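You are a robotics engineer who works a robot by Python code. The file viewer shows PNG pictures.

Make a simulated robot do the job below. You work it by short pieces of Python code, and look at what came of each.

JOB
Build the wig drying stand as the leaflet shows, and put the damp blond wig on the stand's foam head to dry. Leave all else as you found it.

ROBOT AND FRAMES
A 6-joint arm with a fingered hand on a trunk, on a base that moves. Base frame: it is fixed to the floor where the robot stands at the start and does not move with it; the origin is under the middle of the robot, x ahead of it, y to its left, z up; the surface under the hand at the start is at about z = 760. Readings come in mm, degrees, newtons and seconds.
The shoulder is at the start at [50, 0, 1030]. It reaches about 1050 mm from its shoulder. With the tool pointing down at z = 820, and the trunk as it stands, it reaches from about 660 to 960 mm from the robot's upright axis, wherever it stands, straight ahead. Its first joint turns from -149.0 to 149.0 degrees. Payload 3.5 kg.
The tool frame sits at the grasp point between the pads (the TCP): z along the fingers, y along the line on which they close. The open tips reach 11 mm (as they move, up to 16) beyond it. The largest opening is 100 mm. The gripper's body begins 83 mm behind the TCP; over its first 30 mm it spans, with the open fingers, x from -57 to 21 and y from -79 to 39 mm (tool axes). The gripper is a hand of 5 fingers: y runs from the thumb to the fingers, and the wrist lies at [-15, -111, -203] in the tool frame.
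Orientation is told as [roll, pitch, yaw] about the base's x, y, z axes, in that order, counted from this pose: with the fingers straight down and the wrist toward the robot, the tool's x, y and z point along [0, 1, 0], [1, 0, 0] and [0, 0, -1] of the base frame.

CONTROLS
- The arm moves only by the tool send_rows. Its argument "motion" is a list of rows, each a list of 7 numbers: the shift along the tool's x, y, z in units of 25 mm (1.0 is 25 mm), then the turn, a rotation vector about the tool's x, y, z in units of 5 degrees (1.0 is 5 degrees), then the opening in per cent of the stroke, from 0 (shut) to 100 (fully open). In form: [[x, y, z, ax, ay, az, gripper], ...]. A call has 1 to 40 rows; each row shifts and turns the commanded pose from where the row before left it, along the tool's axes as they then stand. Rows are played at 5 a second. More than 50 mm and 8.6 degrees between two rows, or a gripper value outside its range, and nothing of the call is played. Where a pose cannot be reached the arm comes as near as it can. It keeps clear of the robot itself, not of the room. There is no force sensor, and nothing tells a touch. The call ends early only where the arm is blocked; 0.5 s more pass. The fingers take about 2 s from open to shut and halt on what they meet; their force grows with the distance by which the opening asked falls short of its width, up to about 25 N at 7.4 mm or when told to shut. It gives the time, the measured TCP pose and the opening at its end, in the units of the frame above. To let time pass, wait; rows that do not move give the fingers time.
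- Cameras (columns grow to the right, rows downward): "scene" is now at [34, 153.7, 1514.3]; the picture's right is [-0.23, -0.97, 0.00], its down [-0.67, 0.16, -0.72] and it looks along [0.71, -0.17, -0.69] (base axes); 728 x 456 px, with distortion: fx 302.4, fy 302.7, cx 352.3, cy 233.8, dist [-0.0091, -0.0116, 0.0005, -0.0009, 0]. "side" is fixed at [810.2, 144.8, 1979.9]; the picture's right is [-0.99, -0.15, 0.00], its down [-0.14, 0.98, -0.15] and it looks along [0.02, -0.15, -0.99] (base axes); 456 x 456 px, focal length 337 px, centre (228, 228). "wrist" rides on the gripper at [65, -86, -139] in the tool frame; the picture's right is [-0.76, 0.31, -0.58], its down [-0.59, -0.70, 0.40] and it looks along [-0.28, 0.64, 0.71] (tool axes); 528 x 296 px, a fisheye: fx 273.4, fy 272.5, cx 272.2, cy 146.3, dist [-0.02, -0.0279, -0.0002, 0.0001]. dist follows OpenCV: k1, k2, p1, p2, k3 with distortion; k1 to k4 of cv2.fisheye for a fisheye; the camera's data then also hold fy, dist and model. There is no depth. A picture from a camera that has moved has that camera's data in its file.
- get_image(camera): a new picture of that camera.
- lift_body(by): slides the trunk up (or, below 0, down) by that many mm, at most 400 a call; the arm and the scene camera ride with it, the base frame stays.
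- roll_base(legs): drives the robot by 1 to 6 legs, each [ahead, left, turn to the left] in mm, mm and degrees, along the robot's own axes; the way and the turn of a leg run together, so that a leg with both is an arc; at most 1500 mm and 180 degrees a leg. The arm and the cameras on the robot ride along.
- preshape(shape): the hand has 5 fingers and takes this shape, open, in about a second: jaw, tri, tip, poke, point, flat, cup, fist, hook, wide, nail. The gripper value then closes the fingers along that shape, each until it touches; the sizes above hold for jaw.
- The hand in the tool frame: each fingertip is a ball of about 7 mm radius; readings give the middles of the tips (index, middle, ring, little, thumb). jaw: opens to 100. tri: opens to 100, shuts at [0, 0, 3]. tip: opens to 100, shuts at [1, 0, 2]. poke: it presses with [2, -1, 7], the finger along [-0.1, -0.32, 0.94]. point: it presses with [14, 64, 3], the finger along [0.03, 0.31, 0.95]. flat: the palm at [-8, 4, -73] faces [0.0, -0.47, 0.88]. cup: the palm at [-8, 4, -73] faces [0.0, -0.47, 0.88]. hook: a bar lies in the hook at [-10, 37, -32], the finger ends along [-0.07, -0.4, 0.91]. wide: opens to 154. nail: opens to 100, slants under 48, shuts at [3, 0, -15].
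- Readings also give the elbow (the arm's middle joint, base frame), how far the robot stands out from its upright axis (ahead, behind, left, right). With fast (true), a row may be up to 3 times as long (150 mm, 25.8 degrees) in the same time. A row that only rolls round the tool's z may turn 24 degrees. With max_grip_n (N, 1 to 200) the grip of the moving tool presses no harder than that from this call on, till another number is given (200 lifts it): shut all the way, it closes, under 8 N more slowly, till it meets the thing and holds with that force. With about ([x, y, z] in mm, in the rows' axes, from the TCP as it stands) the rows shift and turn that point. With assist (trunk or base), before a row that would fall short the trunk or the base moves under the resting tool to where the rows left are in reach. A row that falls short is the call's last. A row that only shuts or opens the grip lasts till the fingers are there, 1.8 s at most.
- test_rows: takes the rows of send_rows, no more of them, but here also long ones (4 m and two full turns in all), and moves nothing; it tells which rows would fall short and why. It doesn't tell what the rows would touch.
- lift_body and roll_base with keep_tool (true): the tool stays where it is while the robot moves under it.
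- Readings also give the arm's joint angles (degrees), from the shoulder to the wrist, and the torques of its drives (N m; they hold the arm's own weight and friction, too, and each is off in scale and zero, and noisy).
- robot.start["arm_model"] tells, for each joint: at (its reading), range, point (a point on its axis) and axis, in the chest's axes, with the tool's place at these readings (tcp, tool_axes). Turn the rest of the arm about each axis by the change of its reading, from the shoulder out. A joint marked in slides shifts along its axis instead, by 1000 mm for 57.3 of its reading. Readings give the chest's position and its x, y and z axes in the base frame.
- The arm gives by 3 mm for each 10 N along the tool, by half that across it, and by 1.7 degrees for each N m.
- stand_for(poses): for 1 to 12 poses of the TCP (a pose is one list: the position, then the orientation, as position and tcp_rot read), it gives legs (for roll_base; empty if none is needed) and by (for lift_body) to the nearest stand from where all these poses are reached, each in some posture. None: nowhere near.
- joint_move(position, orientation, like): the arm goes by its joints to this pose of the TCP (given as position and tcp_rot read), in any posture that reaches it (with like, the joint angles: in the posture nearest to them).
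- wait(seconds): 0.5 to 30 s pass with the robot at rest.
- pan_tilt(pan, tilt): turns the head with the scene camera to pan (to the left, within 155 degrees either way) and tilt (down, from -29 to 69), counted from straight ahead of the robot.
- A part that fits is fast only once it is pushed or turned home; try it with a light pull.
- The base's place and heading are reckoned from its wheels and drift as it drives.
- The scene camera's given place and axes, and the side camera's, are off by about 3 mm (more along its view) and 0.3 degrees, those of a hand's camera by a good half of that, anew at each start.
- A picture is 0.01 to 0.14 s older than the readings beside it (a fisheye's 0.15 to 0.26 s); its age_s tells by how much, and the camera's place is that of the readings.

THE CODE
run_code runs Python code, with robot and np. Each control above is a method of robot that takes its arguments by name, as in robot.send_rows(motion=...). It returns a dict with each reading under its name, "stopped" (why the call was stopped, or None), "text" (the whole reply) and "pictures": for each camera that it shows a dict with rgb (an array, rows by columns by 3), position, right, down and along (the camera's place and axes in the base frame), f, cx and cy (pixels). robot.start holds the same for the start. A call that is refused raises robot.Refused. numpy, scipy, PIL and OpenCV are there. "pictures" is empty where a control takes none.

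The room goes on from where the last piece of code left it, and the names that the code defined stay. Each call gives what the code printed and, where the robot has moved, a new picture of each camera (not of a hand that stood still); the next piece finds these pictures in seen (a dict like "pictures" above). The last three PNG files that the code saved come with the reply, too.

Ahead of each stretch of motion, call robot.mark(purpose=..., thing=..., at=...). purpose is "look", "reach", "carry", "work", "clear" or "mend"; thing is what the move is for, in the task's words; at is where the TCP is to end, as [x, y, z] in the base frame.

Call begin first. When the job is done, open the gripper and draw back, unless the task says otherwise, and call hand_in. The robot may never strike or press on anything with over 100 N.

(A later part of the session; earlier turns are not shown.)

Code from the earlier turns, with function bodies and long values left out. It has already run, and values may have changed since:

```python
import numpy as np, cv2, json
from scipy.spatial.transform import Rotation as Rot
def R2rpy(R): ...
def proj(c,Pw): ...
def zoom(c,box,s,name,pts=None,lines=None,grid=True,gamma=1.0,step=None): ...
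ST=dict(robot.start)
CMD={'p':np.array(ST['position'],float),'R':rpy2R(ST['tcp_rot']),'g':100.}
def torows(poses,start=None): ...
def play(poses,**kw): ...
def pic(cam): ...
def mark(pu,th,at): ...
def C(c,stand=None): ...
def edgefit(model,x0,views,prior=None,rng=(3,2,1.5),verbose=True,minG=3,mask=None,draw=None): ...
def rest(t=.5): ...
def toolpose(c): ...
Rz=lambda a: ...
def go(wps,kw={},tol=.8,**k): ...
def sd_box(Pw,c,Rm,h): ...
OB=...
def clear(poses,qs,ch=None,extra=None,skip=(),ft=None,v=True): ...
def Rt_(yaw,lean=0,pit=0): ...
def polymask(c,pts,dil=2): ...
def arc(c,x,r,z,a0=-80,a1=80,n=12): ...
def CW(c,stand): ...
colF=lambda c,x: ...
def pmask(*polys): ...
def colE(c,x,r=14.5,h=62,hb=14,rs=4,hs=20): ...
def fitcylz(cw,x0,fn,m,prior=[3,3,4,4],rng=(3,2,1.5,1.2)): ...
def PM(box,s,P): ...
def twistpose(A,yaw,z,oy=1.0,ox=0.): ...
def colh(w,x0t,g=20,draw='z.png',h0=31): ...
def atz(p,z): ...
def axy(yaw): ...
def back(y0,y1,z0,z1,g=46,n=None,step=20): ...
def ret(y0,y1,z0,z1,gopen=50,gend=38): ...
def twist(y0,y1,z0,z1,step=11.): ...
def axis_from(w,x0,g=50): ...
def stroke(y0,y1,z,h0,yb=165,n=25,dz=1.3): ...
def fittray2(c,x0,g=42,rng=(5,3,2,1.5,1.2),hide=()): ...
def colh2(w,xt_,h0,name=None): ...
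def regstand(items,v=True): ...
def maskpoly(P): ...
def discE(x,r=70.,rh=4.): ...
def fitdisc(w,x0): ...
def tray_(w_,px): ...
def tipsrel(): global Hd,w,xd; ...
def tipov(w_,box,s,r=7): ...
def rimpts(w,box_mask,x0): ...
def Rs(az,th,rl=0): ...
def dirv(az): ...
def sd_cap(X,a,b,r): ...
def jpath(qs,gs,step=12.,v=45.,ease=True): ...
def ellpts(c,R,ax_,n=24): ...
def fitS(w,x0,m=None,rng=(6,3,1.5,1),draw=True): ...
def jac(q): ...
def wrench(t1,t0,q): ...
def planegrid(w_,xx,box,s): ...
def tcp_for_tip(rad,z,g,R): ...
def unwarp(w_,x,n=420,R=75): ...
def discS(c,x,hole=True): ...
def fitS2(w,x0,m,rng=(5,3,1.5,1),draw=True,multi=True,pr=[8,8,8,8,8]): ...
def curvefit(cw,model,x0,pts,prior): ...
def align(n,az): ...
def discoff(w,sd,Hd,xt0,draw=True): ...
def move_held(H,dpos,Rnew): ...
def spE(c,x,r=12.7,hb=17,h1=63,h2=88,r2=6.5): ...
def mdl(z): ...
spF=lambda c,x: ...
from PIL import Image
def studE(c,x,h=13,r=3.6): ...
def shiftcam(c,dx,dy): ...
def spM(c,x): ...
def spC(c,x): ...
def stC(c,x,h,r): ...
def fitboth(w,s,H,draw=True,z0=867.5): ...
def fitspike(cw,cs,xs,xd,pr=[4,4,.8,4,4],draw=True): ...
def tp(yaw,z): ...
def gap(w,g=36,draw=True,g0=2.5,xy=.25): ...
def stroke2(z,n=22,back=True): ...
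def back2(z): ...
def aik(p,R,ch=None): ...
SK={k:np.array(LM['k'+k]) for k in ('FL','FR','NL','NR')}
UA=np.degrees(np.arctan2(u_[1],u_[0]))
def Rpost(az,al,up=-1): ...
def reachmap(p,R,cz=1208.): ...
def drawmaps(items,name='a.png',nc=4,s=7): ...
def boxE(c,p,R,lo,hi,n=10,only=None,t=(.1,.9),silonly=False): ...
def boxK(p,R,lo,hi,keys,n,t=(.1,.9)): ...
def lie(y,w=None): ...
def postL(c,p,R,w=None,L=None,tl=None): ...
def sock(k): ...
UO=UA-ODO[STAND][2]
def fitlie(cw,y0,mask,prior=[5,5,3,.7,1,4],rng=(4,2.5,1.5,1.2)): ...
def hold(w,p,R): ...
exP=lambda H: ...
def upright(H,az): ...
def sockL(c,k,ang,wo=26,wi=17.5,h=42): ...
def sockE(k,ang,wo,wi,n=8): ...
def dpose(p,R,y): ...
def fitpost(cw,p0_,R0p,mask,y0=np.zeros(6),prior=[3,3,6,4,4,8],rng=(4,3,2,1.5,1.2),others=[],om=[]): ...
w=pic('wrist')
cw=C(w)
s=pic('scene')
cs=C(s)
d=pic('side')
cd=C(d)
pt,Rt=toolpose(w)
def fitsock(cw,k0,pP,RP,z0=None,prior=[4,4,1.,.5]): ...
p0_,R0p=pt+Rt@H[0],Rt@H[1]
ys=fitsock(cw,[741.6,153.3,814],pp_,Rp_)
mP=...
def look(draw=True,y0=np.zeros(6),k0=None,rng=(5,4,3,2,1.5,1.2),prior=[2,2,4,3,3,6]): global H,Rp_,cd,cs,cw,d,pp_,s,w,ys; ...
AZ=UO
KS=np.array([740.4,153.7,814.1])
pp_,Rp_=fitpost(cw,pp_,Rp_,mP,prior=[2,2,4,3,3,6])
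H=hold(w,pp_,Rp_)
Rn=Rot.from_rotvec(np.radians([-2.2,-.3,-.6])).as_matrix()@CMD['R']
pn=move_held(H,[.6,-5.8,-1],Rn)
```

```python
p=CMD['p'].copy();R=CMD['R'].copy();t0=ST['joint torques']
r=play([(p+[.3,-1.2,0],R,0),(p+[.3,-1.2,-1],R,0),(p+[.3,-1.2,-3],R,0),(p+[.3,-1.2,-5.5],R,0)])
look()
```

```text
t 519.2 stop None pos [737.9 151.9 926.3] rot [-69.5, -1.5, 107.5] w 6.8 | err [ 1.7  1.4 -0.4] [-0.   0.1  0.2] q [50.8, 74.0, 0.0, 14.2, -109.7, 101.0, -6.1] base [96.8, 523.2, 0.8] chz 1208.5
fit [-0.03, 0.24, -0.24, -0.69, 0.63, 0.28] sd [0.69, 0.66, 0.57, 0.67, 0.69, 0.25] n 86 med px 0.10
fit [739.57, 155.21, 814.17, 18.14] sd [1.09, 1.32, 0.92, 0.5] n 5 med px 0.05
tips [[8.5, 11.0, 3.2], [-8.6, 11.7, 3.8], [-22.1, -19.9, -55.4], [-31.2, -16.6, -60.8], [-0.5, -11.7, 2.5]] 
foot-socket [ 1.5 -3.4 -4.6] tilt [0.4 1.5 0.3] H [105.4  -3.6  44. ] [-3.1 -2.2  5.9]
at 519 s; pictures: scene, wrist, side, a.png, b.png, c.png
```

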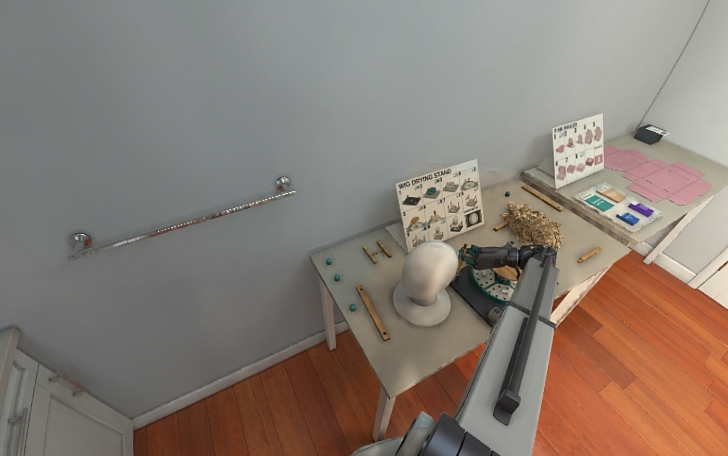

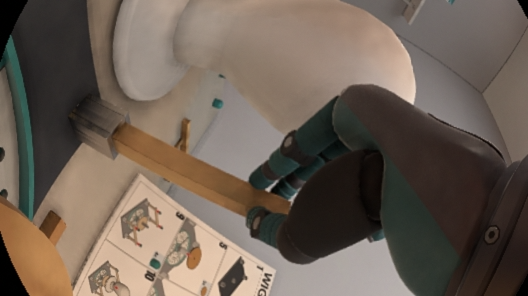

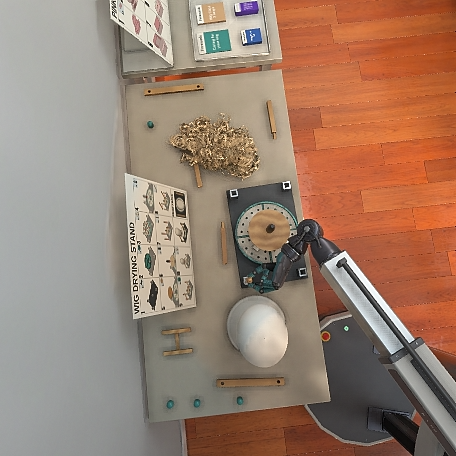

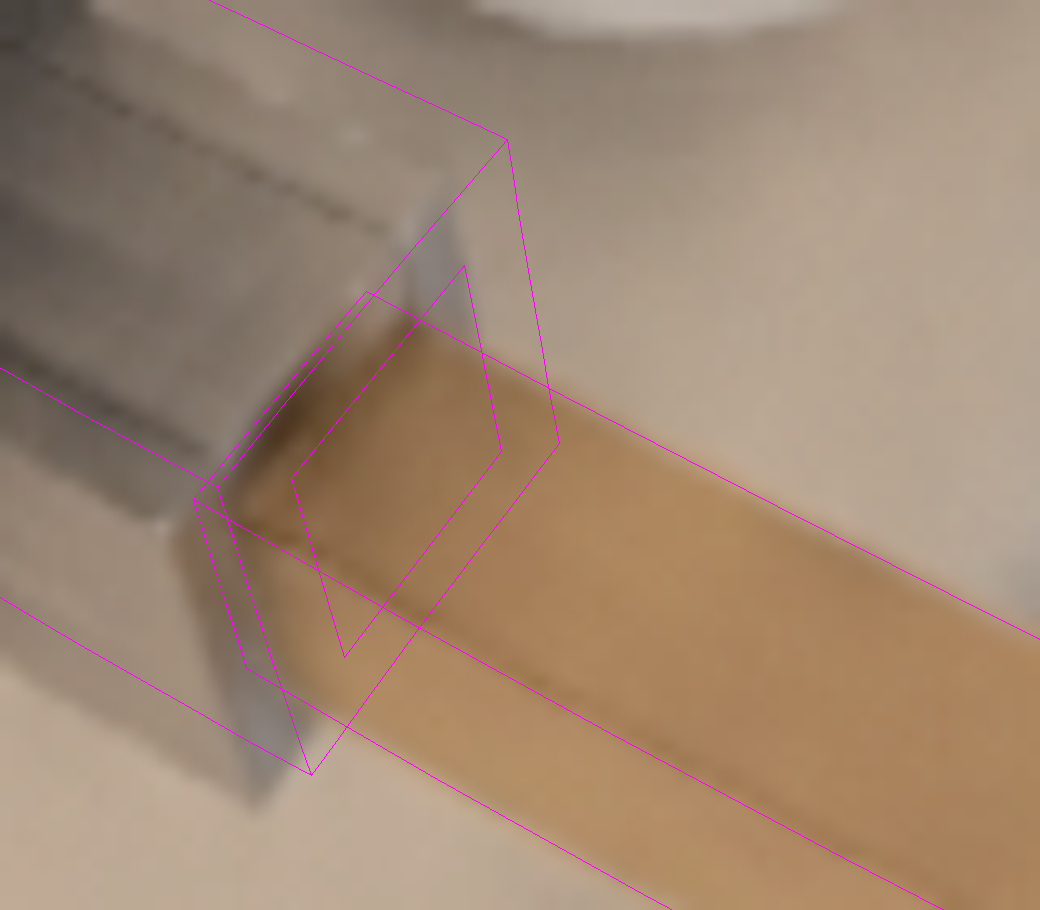

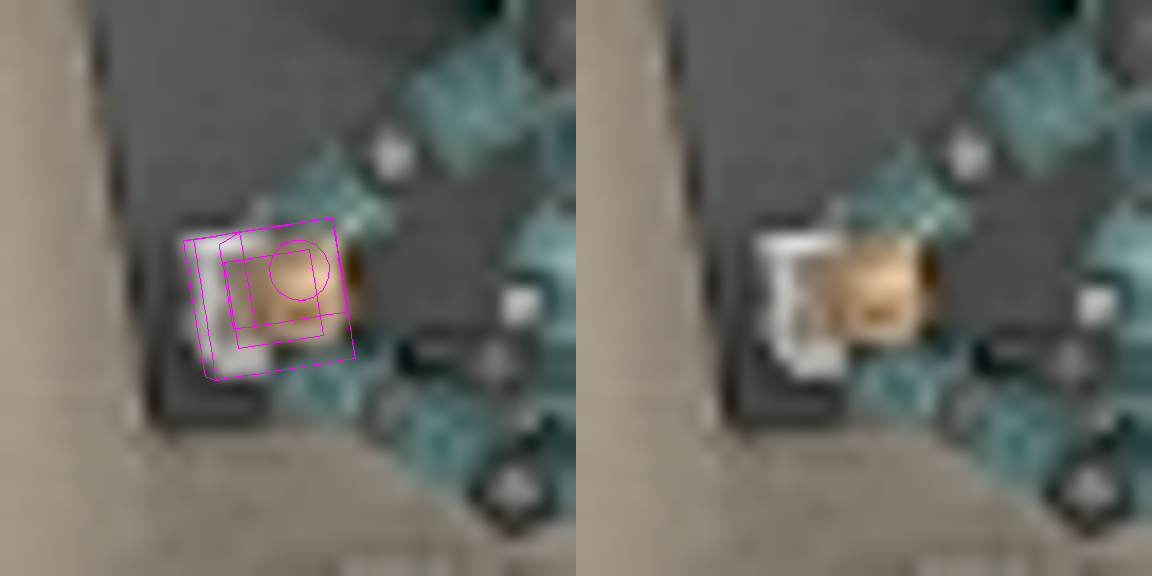

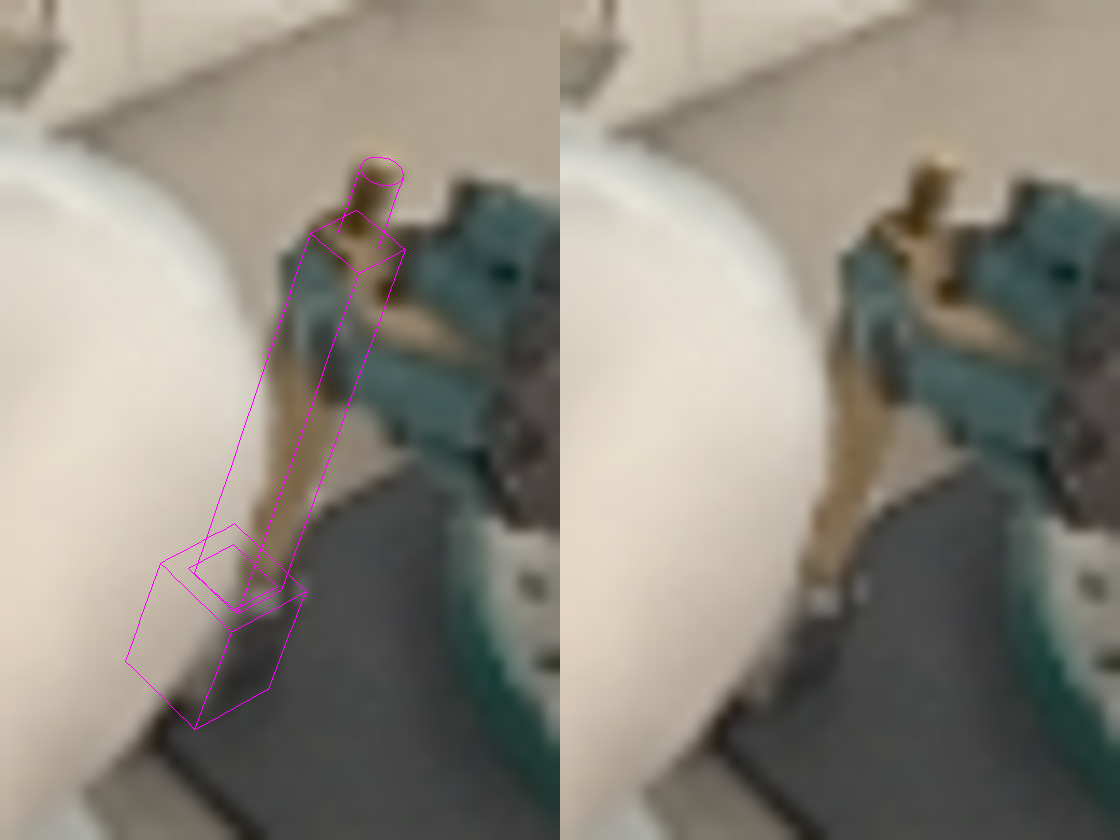

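```python
p=CMD['p'].copy();R=CMD['R'].copy();t0=ST['joint torques']
r=play([(p+np.array([-2,.8,0])*min(1,k/3)+[0,0,-3.*k],R,0) for k in range(1,6)])
print(ST['fingertips'],wrench(ST['joint torques'],t0,ST['joint angles']))
w=pic('wrist');cw=C(w);pt,Rt=toolpose(w)
zoom(cw,(70,90,310,240),4.6,'a.png',lines=postL(cw,pt+Rt@H[0],Rt@H[1]),grid=False,gamma=.7)
```

```text
t 520.7 stop None pos [734.8 149.9 911.6] rot [-69.5, -1.5, 107.6] w 6.8 | err [ 0.6 -1.4 -0.1] [-0.   0.1  0.3] q [51.0, 72.9, 0.0, 14.4, -110.0, 100.8, -7.3] base [96.8, 523.2, 0.8] chz 1208.5
[[8.5, 11.0, 3.2], [-8.6, 11.7, 3.8], [-22.1, -19.9, -55.4], [-31.2, -16.6, -60.8], [-0.5, -11.7, 2.5]] [-0.3 -0.6 -0.9  0.2 -0.2  0.1]
at 521 s; pictures: scene, wrist, side, a.png
```

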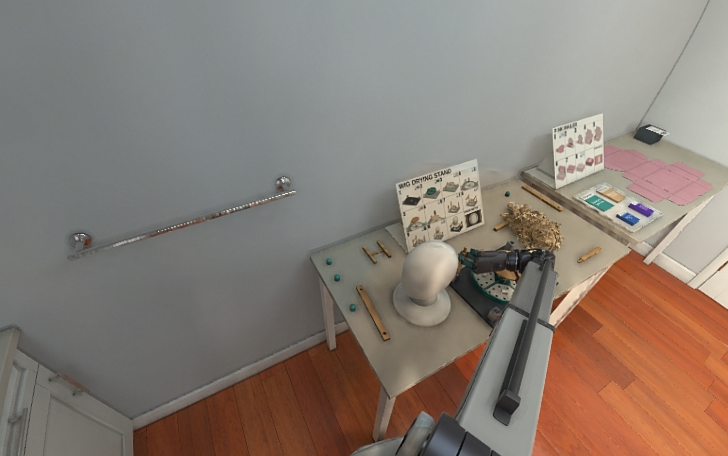

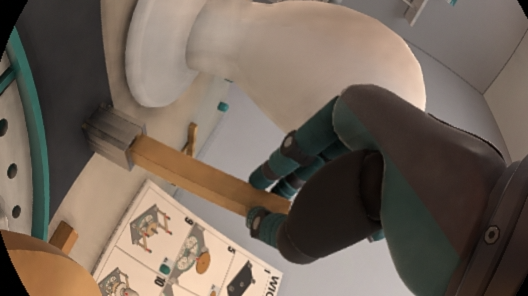

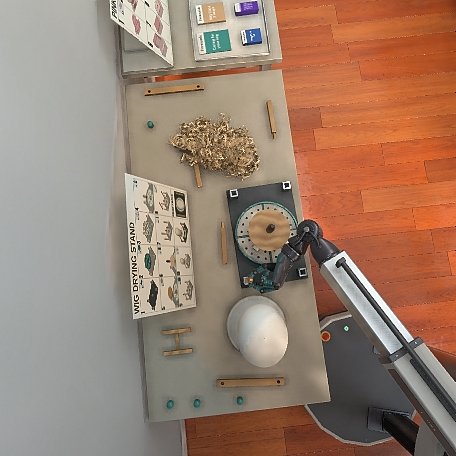

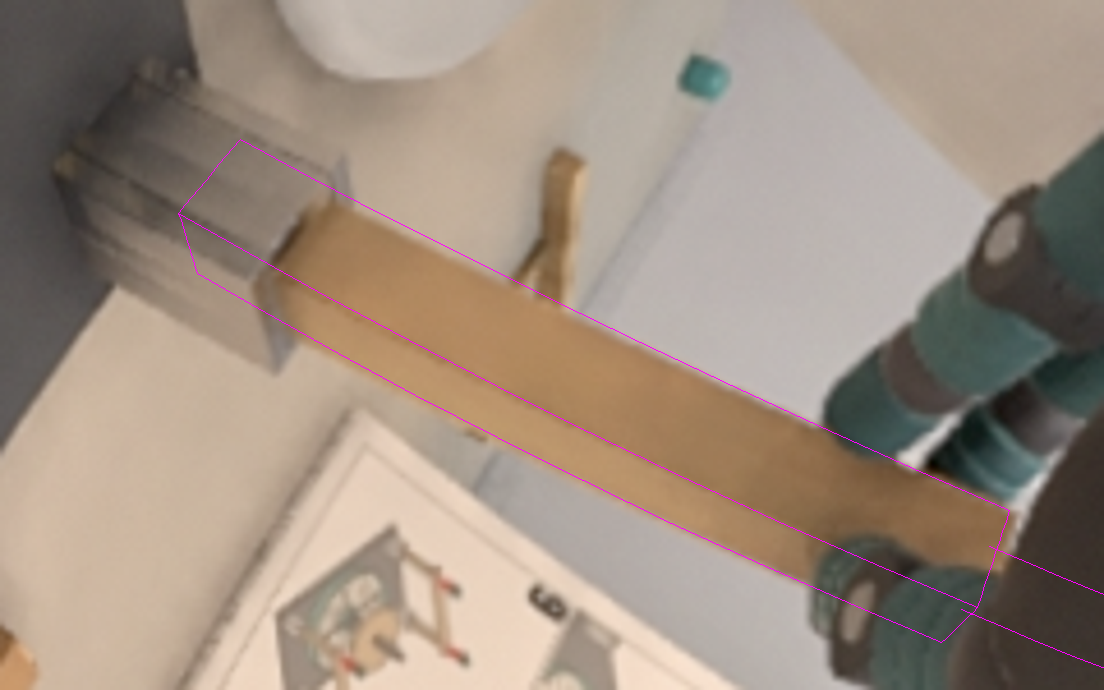

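```python
p=CMD['p'].copy();R=CMD['R'].copy();t0=ST['joint torques']
for dz in (15,24,30):
    b=clear([(p+[0,0,-dz],R,10)],[aik(p+[0,0,-dz],R)[0][0]],v=False);print(dz,b['disc'],b['head'])
cam=p+R@np.array([65,-86,-139]);print(cam,np.hypot(*(cam[:2]-[699.2,-22.8])))
r=play([(p+[0,0,-dz],R,0) for dz in (3,7,11,15,18,21)])
print(ST['fingertips'],wrench(ST['joint torques'],t0,ST['joint angles']))
w=pic('wrist');cw=C(w);pt,Rt=toolpose(w)
zoom(cw,(70,90,310,240),4.6,'a.png',lines=postL(cw,pt+Rt@H[0],Rt@H[1]),grid=False,gamma=.7)
s=pic('scene');zoom(C(s),(450,225,560,310),9,'b.png',grid=False,gamma=.7)
```

```text
15 (12, 0, 9) (44, 0, 16)
24 (9, 0, 9) (46, 0, 16)
30 (9, 0, 9) (48, 0, 16)
[613.5  24.1 897.1] 97.67533748653767
t 522.2 stop None pos [734.1 150.4 890.6] rot [-69.4, -1.5, 107.5] w 6.8 | err [-0.1 -0.9 -0.1] [-0.   0.2  0.3] q [51.1, 71.4, 0.0, 14.8, -110.2, 100.4, -8.7] base [96.8, 523.2, 0.8] chz 1208.5
[[8.5, 11.0, 3.2], [-8.6, 11.7, 3.8], [-22.1, -19.9, -55.4], [-31.2, -16.6, -60.8], [-0.8, -11.5, 2.5]] [ 0.8  1.1  1.4 -0.1  0.2  0. ]
at 522 s; pictures: scene, wrist, side, a.png, b.png
```

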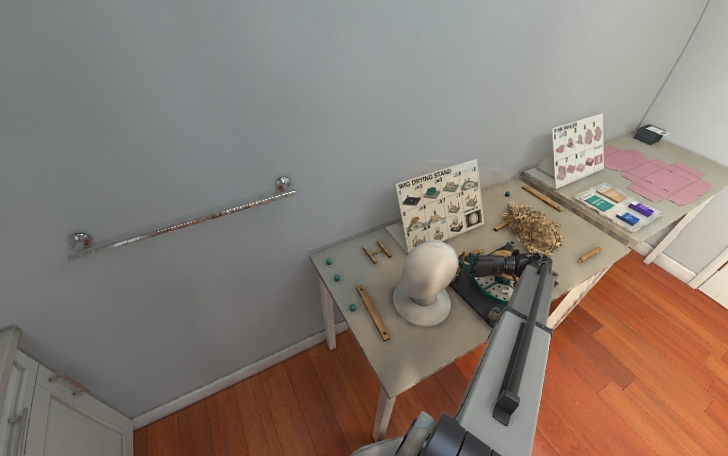

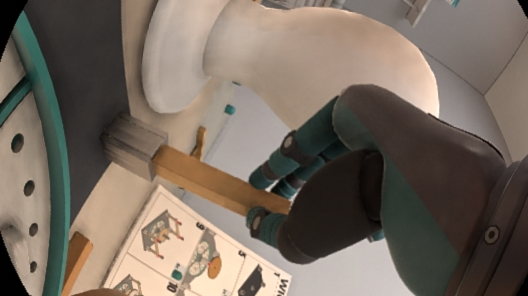

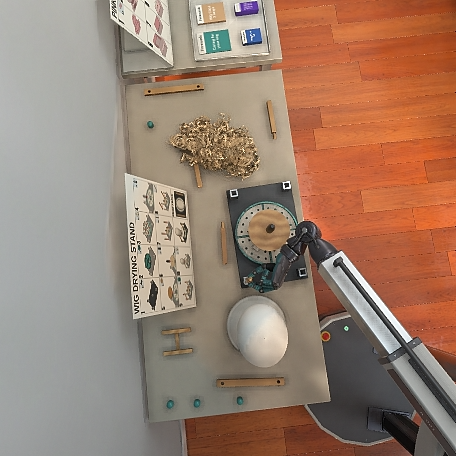

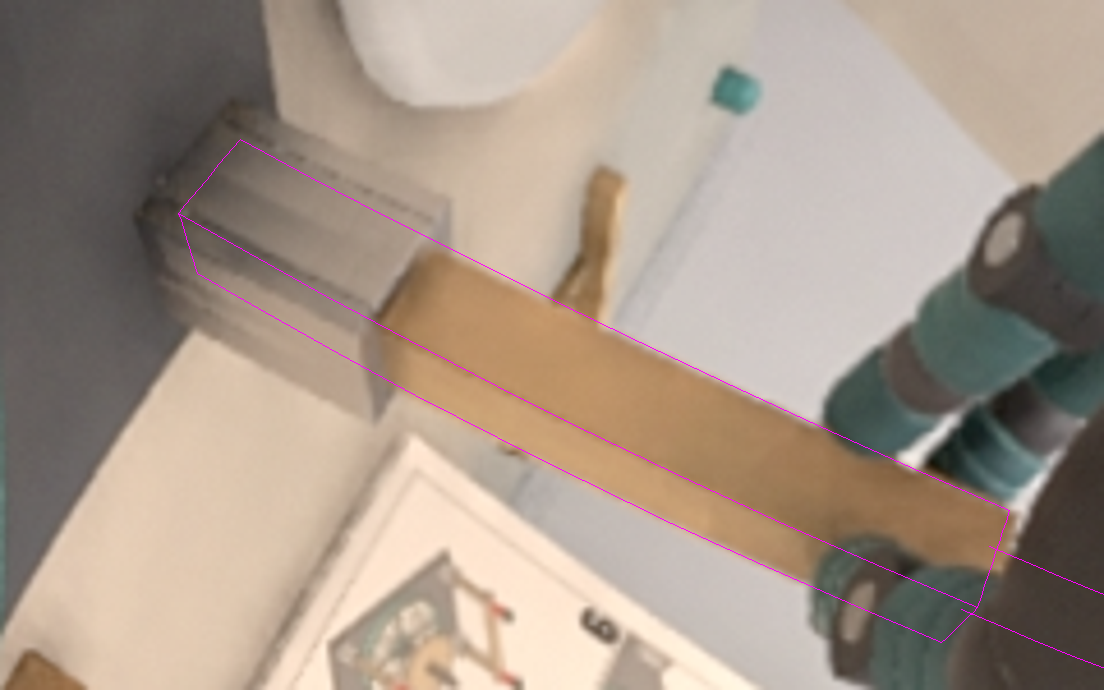

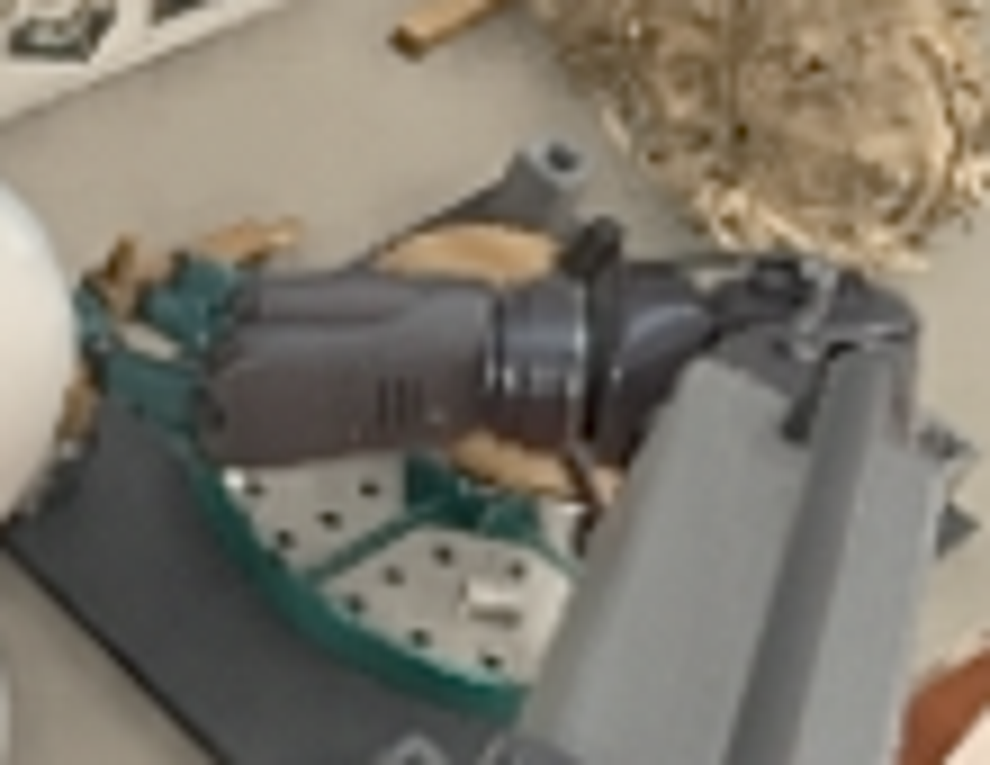

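```python
p=CMD['p'].copy();R=CMD['R'].copy();t0=ST['joint torques']
mark('work','post',p+[0,0,-10])
r=play([(p+[0,0,-dz],R,0) for dz in (2,4,6,8,10)])
print(ST['fingertips'],wrench(ST['joint torques'],t0,ST['joint angles']))
w=pic('wrist');cw=C(w);pt,Rt=toolpose(w)
zoom(cw,(70,90,310,240),4.6,'a.png',lines=postL(cw,pt+Rt@H[0],Rt@H[1]),grid=False,gamma=.7)
```

```text
t 523.6 stop None pos [734.9 150.9 882.6] rot [-69.6, -1.4, 107.5] w 10.3 | err [ 0.7 -0.4  1.9] [-0.1 -0.   0.2] q [50.9, 70.7, 0.0, 14.9, -110.3, 100.0, -9.5] base [96.8, 523.2, 0.8] chz 1208.4
[[8.1, 11.2, 2.6], [-9.2, 11.0, 3.4], [-22.1, -19.9, -55.4], [-31.2, -16.6, -60.8], [-1.4, -9.4, 1.8]] [ 1.  -1.2  1.9  0.   0.   0.1]
at 524 s; pictures: scene, wrist, side, a.png
```

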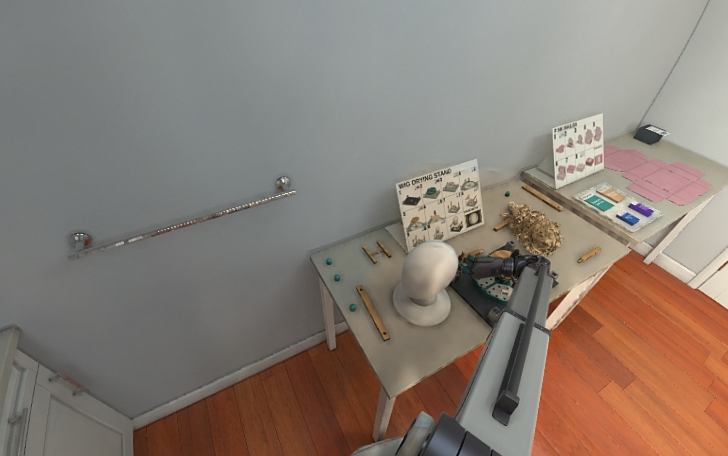

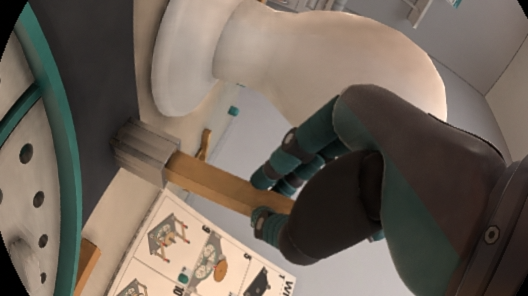

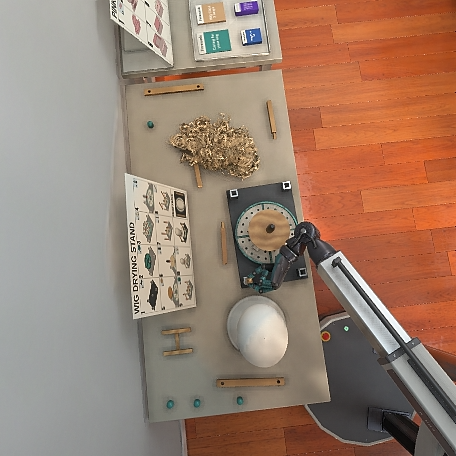

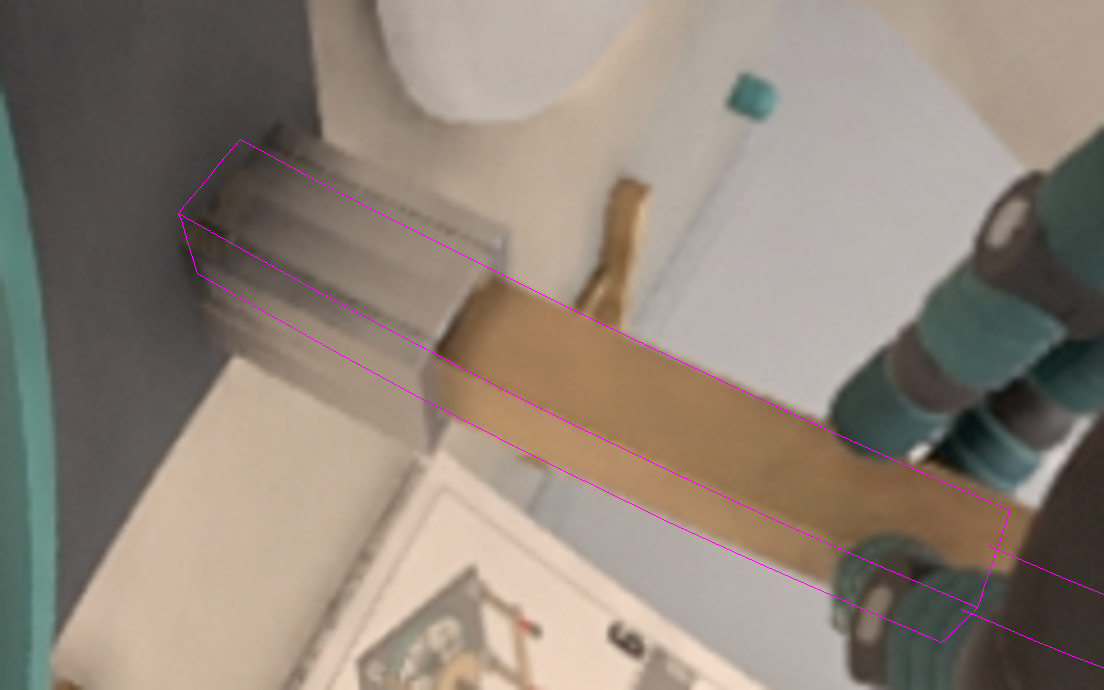

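```python
p=CMD['p'].copy();R=CMD['R'].copy();t0=ST['joint torques'];w0=w
r=play([(p+[0,0,dz],R,0) for dz in (2,5,8,11,13)])
print(ST['fingertips'],wrench(ST['joint torques'],t0,ST['joint angles']))
w=pic('wrist');cw=C(w);pt,Rt=toolpose(w)
zoom(cw,(70,90,310,240),4.6,'a.png',lines=postL(cw,pt+Rt@H[0],Rt@H[1]),grid=False,gamma=.7)
```

```text
t 525.1 stop None pos [736.2 151.5 894.2] rot [-69.5, -1.4, 107.5] w 8.1 | err [2.  0.2 0.5] [-0.1  0.1  0.2] q [50.9, 71.6, 0.0, 14.7, -110.2, 100.3, -8.5] base [96.8, 523.2, 0.8] chz 1208.5
[[8.1, 11.2, 2.6], [-9.2, 11.0, 3.4], [-22.1, -19.9, -55.4], [-31.2, -16.6, -60.8], [-0.1, -10.7, 1.8]] [-0.4 -0.1 -2.5 -0.2  0.1 -0.1]
at 525 s; pictures: scene, wrist, side, a.png
```

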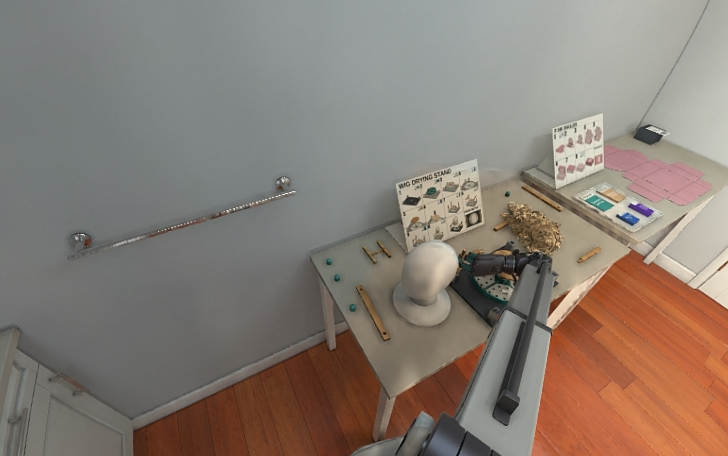

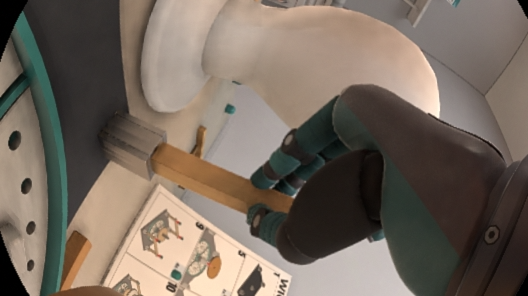

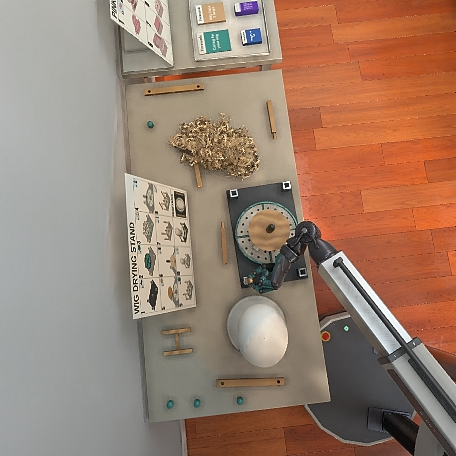

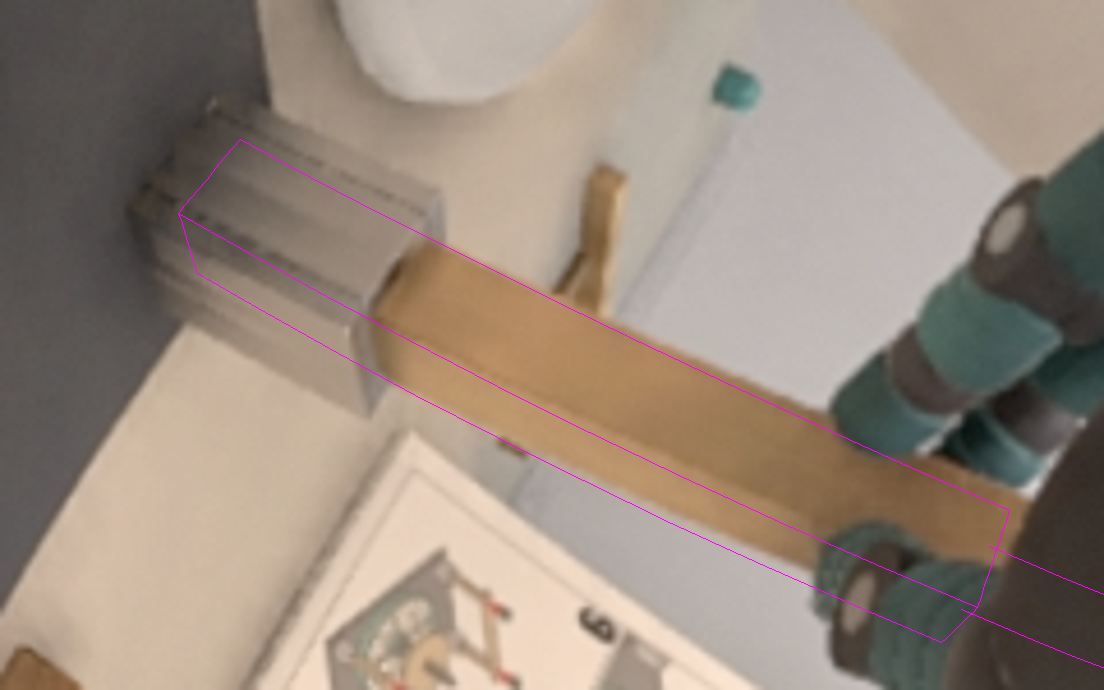

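```python
p=CMD['p'].copy();R=CMD['R'].copy()
r=play([(p+[0,0,-dz],R,0) for dz in (3,7,10,11)])
mark('clear','post',p+[0,0,60])
r=play([(p+[0,0,-11],R,20),(p+[0,0,-11],R,34),(p+[0,0,-11],R,36)])
w=pic('wrist');cw=C(w)
def sockfit2(cw,k0):
    """socket and the post standing in it"""
    p0=np.array(k0,float);R0_=Rz(AZ+180)
    keys=[k for k,e in boxE(cw,p0,R0_,[-13.3,-13.3,-42],[13.3,13.3,0])]
    return keys
OB['postFL']=lambda X:sd_box(X,atz(SK['FL'],851),Rz(UA),np.array([8,8,77.]))
zoom(cw,(90,100,320,250),5,'a.png',grid=True,gamma=.7)
```

```text
t 526.3 stop None pos [735.7 152.4 883. ] rot [-69.5, -1.4, 107.5] w 8.0 | err [1.5 1.1 0.3] [-0.1  0.1  0.2] q [51.0, 70.8, 0.0, 14.9, -110.3, 100.1, -9.3] base [96.8, 523.2, 0.8] chz 1208.6
t 528.6 stop None pos [734.7 151.1 882.6] rot [-69.5, -1.4, 107.5] w 36.7 | err [ 0.5 -0.2 -0.1] [-0.1  0.1  0.2] q [51.0, 70.8, 0.0, 14.9, -110.4, 100.1, -9.3] base [96.8, 523.2, 0.8] chz 1208.5
at 529 s; pictures: scene, wrist, side, a.png
```

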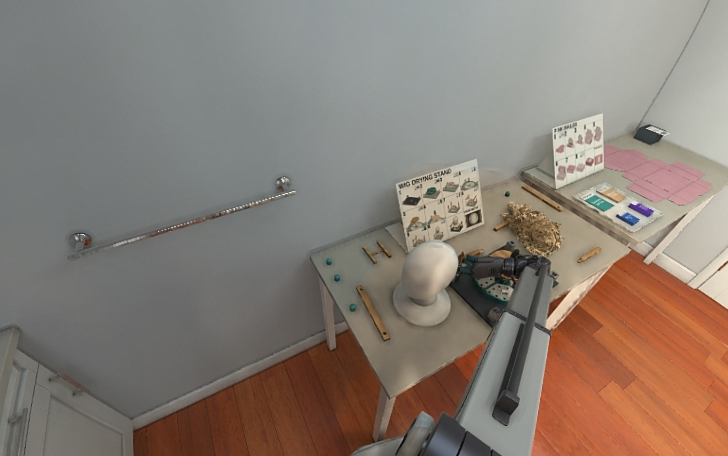

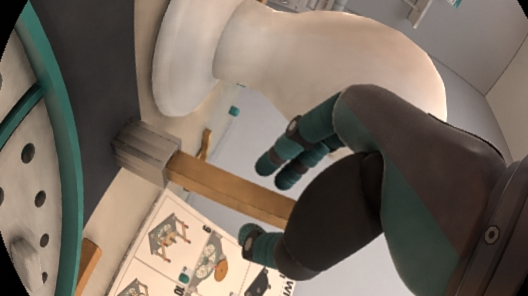

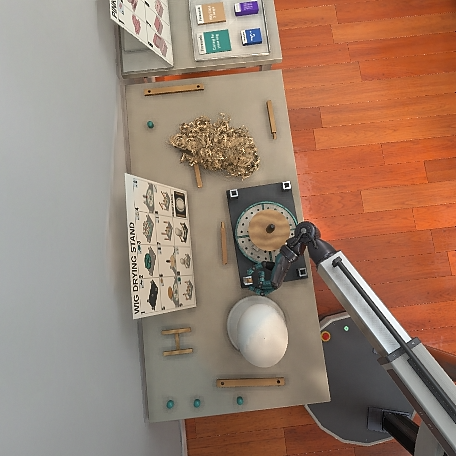

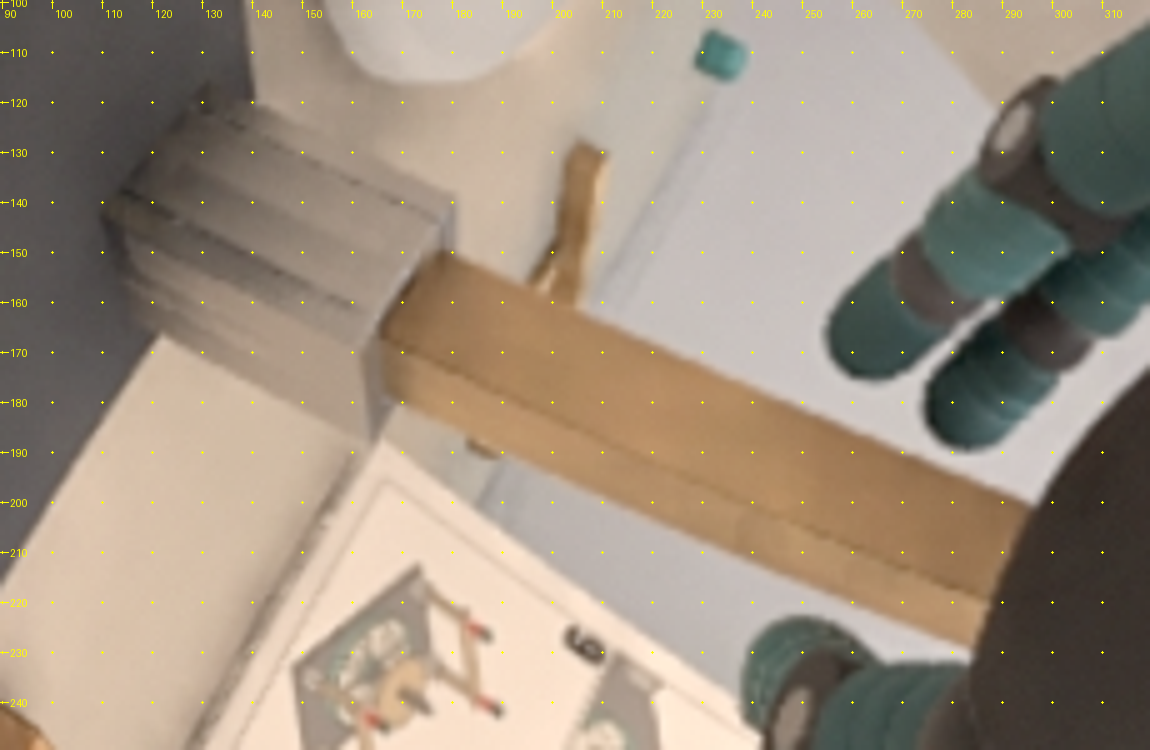

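```python
kF=np.array([739.6,154.3,815.5])
def qsol(p,R,br): return aik(p,R)[br][0]
pe=atz(kF,962);Re=Rt_(42)
q0=qsol(CMD['p'],CMD['R'],0);qm=qsol(atz(kF,948)+[-6,-2,0],Rt_(103,58),0);qe=qsol(pe,Re,0);print(R2rpy(Rt_(103,58)),R2rpy(CMD['R']),q0,qm,qe)
qm=qsol(atz(kF,950)+[-6,-2,0],Rt_(103,-58),0);qm2=qsol(atz(kF,972),Rt_(70,-28),0);print(qm,qm2)
ps,qs=jpath([q0,qm,qm2,qe],[36,30,12,0],step=8,v=30)
print(len(ps));b=clear(ps,qs)
for (p,R,g),q in zip(ps,qs):print(p.round(0),R2rpy(R).round(0),round(g),q.round(0))
t=robot.test_rows(motion=torows(ps));print(t['text'][:60])
```

```text
[ 58.   0. 103.] [-69.6  -1.5 107.3] [  50.9   70.7    0.    14.7 -110.2   99.7   -9.6] [ 29.8  79.5   0.   25.1 179.4 144.5  68.9] [  41.7   86.4    0.    12.2 -143.1   82.7   93.5]
[  49.4   78.6    0.    12.6 -117.4   96.7    4.5] [  43.6   85.6    0.    10.1 -134.8   80.3   51.8]
15
clear {'head': (34, 4, 16), 'disc': (18, 0, 9), 'postFL': (6, 1, 12)}
[734. 151. 899.] [-67.  -1. 107.] 35 [  51.   73.    0.   14. -112.   99.   -7.]
[735. 151. 927.] [-63.  -0. 106.] 33 [  50.   76.    0.   13. -114.   98.   -2.]
[734. 153. 949.] [-58.   0. 103.] 30 [  49.   79.    0.   13. -117.   97.    4.]
[734. 154. 957.] [-52.  -0.  99.] 27 [  49.   80.    0.   12. -120.   94.   12.]
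[736. 154. 963.] [-47.  -0.  94.] 24 [  47.   82.    0.   11. -124.   91.   19.]
[739. 153. 967.] [-42.   0.  88.] 21 [  46.   83.    0.   11. -127.   87.   27.]
[741. 152. 970.] [-37.   1.  81.] 18 [  45.   84.    0.   10. -130.   84.   36.]
[742. 152. 972.] [-33.   1.  75.] 15 [  44.   85.    0.   10. -133.   81.   44.]
[740. 155. 971.] [-28.  -0.  70.] 12 [  44.   86.    0.   10. -135.   80.   52.]
[736. 157. 968.] [-23.  -1.  65.] 10 [  43.   86.    0.   10. -137.   80.   60.]
[735. 158. 966.] [-18.  -1.  60.] 7 [  43.   86.    0.   10. -139.   80.   68.]
[735. 158. 964.] [-12.  -1.  54.] 5 [  42.   86.    0.   11. -140.   81.   76.]
[737. 157. 963.] [-7. -1. 49.] 3 [  42.   86.    0.   11. -142.   81.   84.]
[739. 156. 961.] [-3. -0. 44.] 1 [  42.   86.    0.   12. -143.   82.   90.]
[740. 154. 961.] [ 0. -0. 42.] 0 [  42.   86.    0.   12. -143.   83.   93.]
every row is in reach
fingertips at the last pose, as now be
at 529 s; pictures: scene, wrist, side
```

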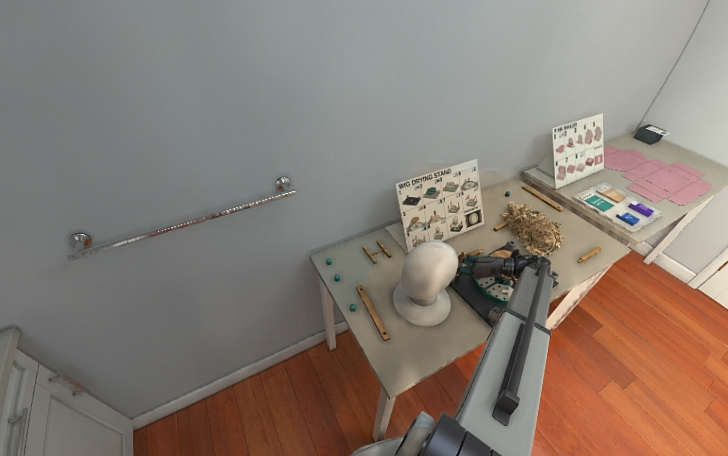

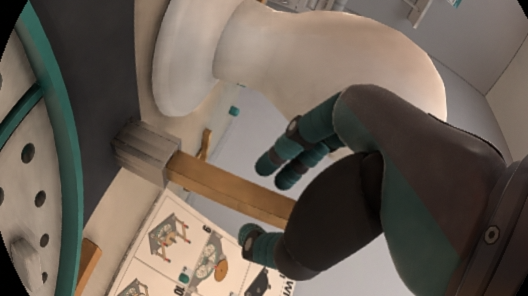

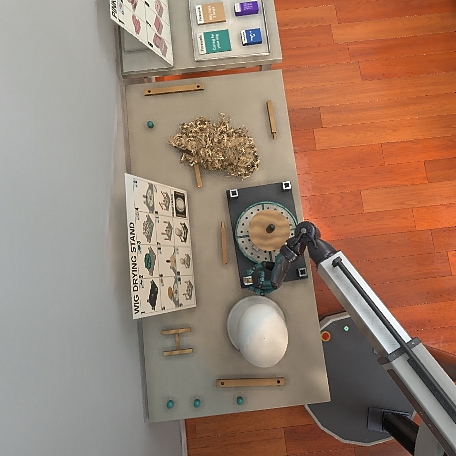

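```python
ps,qs=jpath([q0,qm,qm2,qe],[38,36,10,0],step=8,v=30)
mark('reach','post',atz(kF,935))
r=play(ps,fast=True,max_grip_n=25)
rest();w=pic('wrist');cw=C(w);s=pic('scene');cs=C(s);print(ST['fingertips'])
pP=atz(kF,775);RP=Rz(UO+180)
zoom(cw,(150,170,300,290),7,'a.png',lines=postL(cw,pP,RP)+sockL(cw,kF,UO,26.7,16.4),grid=True,gamma=.7)
zoom(cs,(435,220,495,295),13,'b.png',lines=postL(cs,pP,RP)+sockL(cs,kF,UO,26.7,16.4),grid=False,gamma=.7)
```

```text
t 532.1 stop None pos [741.  155.3 960.1] rot [-0.1, 0.0, 41.9] w 0.0 | err [ 1.1  0.9 -0.7] [-0.1 -0.1 -0.1] q [41.8, 86.2, 0.0, 12.3, -143.0, 82.7, 93.4] base [96.8, 523.2, 0.8] chz 1208.5
t 532.6 stop None pos [741.  155.3 960.1] rot [-0.2, 0.0, 42.0] w 0.0 | err [ 1.1  0.9 -0.7] [-0.2 -0.1  0. ] q [41.8, 86.2, 0.0, 12.2, -143.0, 82.6, 93.3] base [96.8, 523.2, 0.8] chz 1208.5
[[7.1, 4.9, 2.3], [-8.3, 2.9, 3.4], [-23.3, -16.5, -41.9], [-32.7, -16.5, -49.9], [0.8, -3.2, 2.2]]
at 533 s; pictures: scene, wrist, side, a.png, b.png
```

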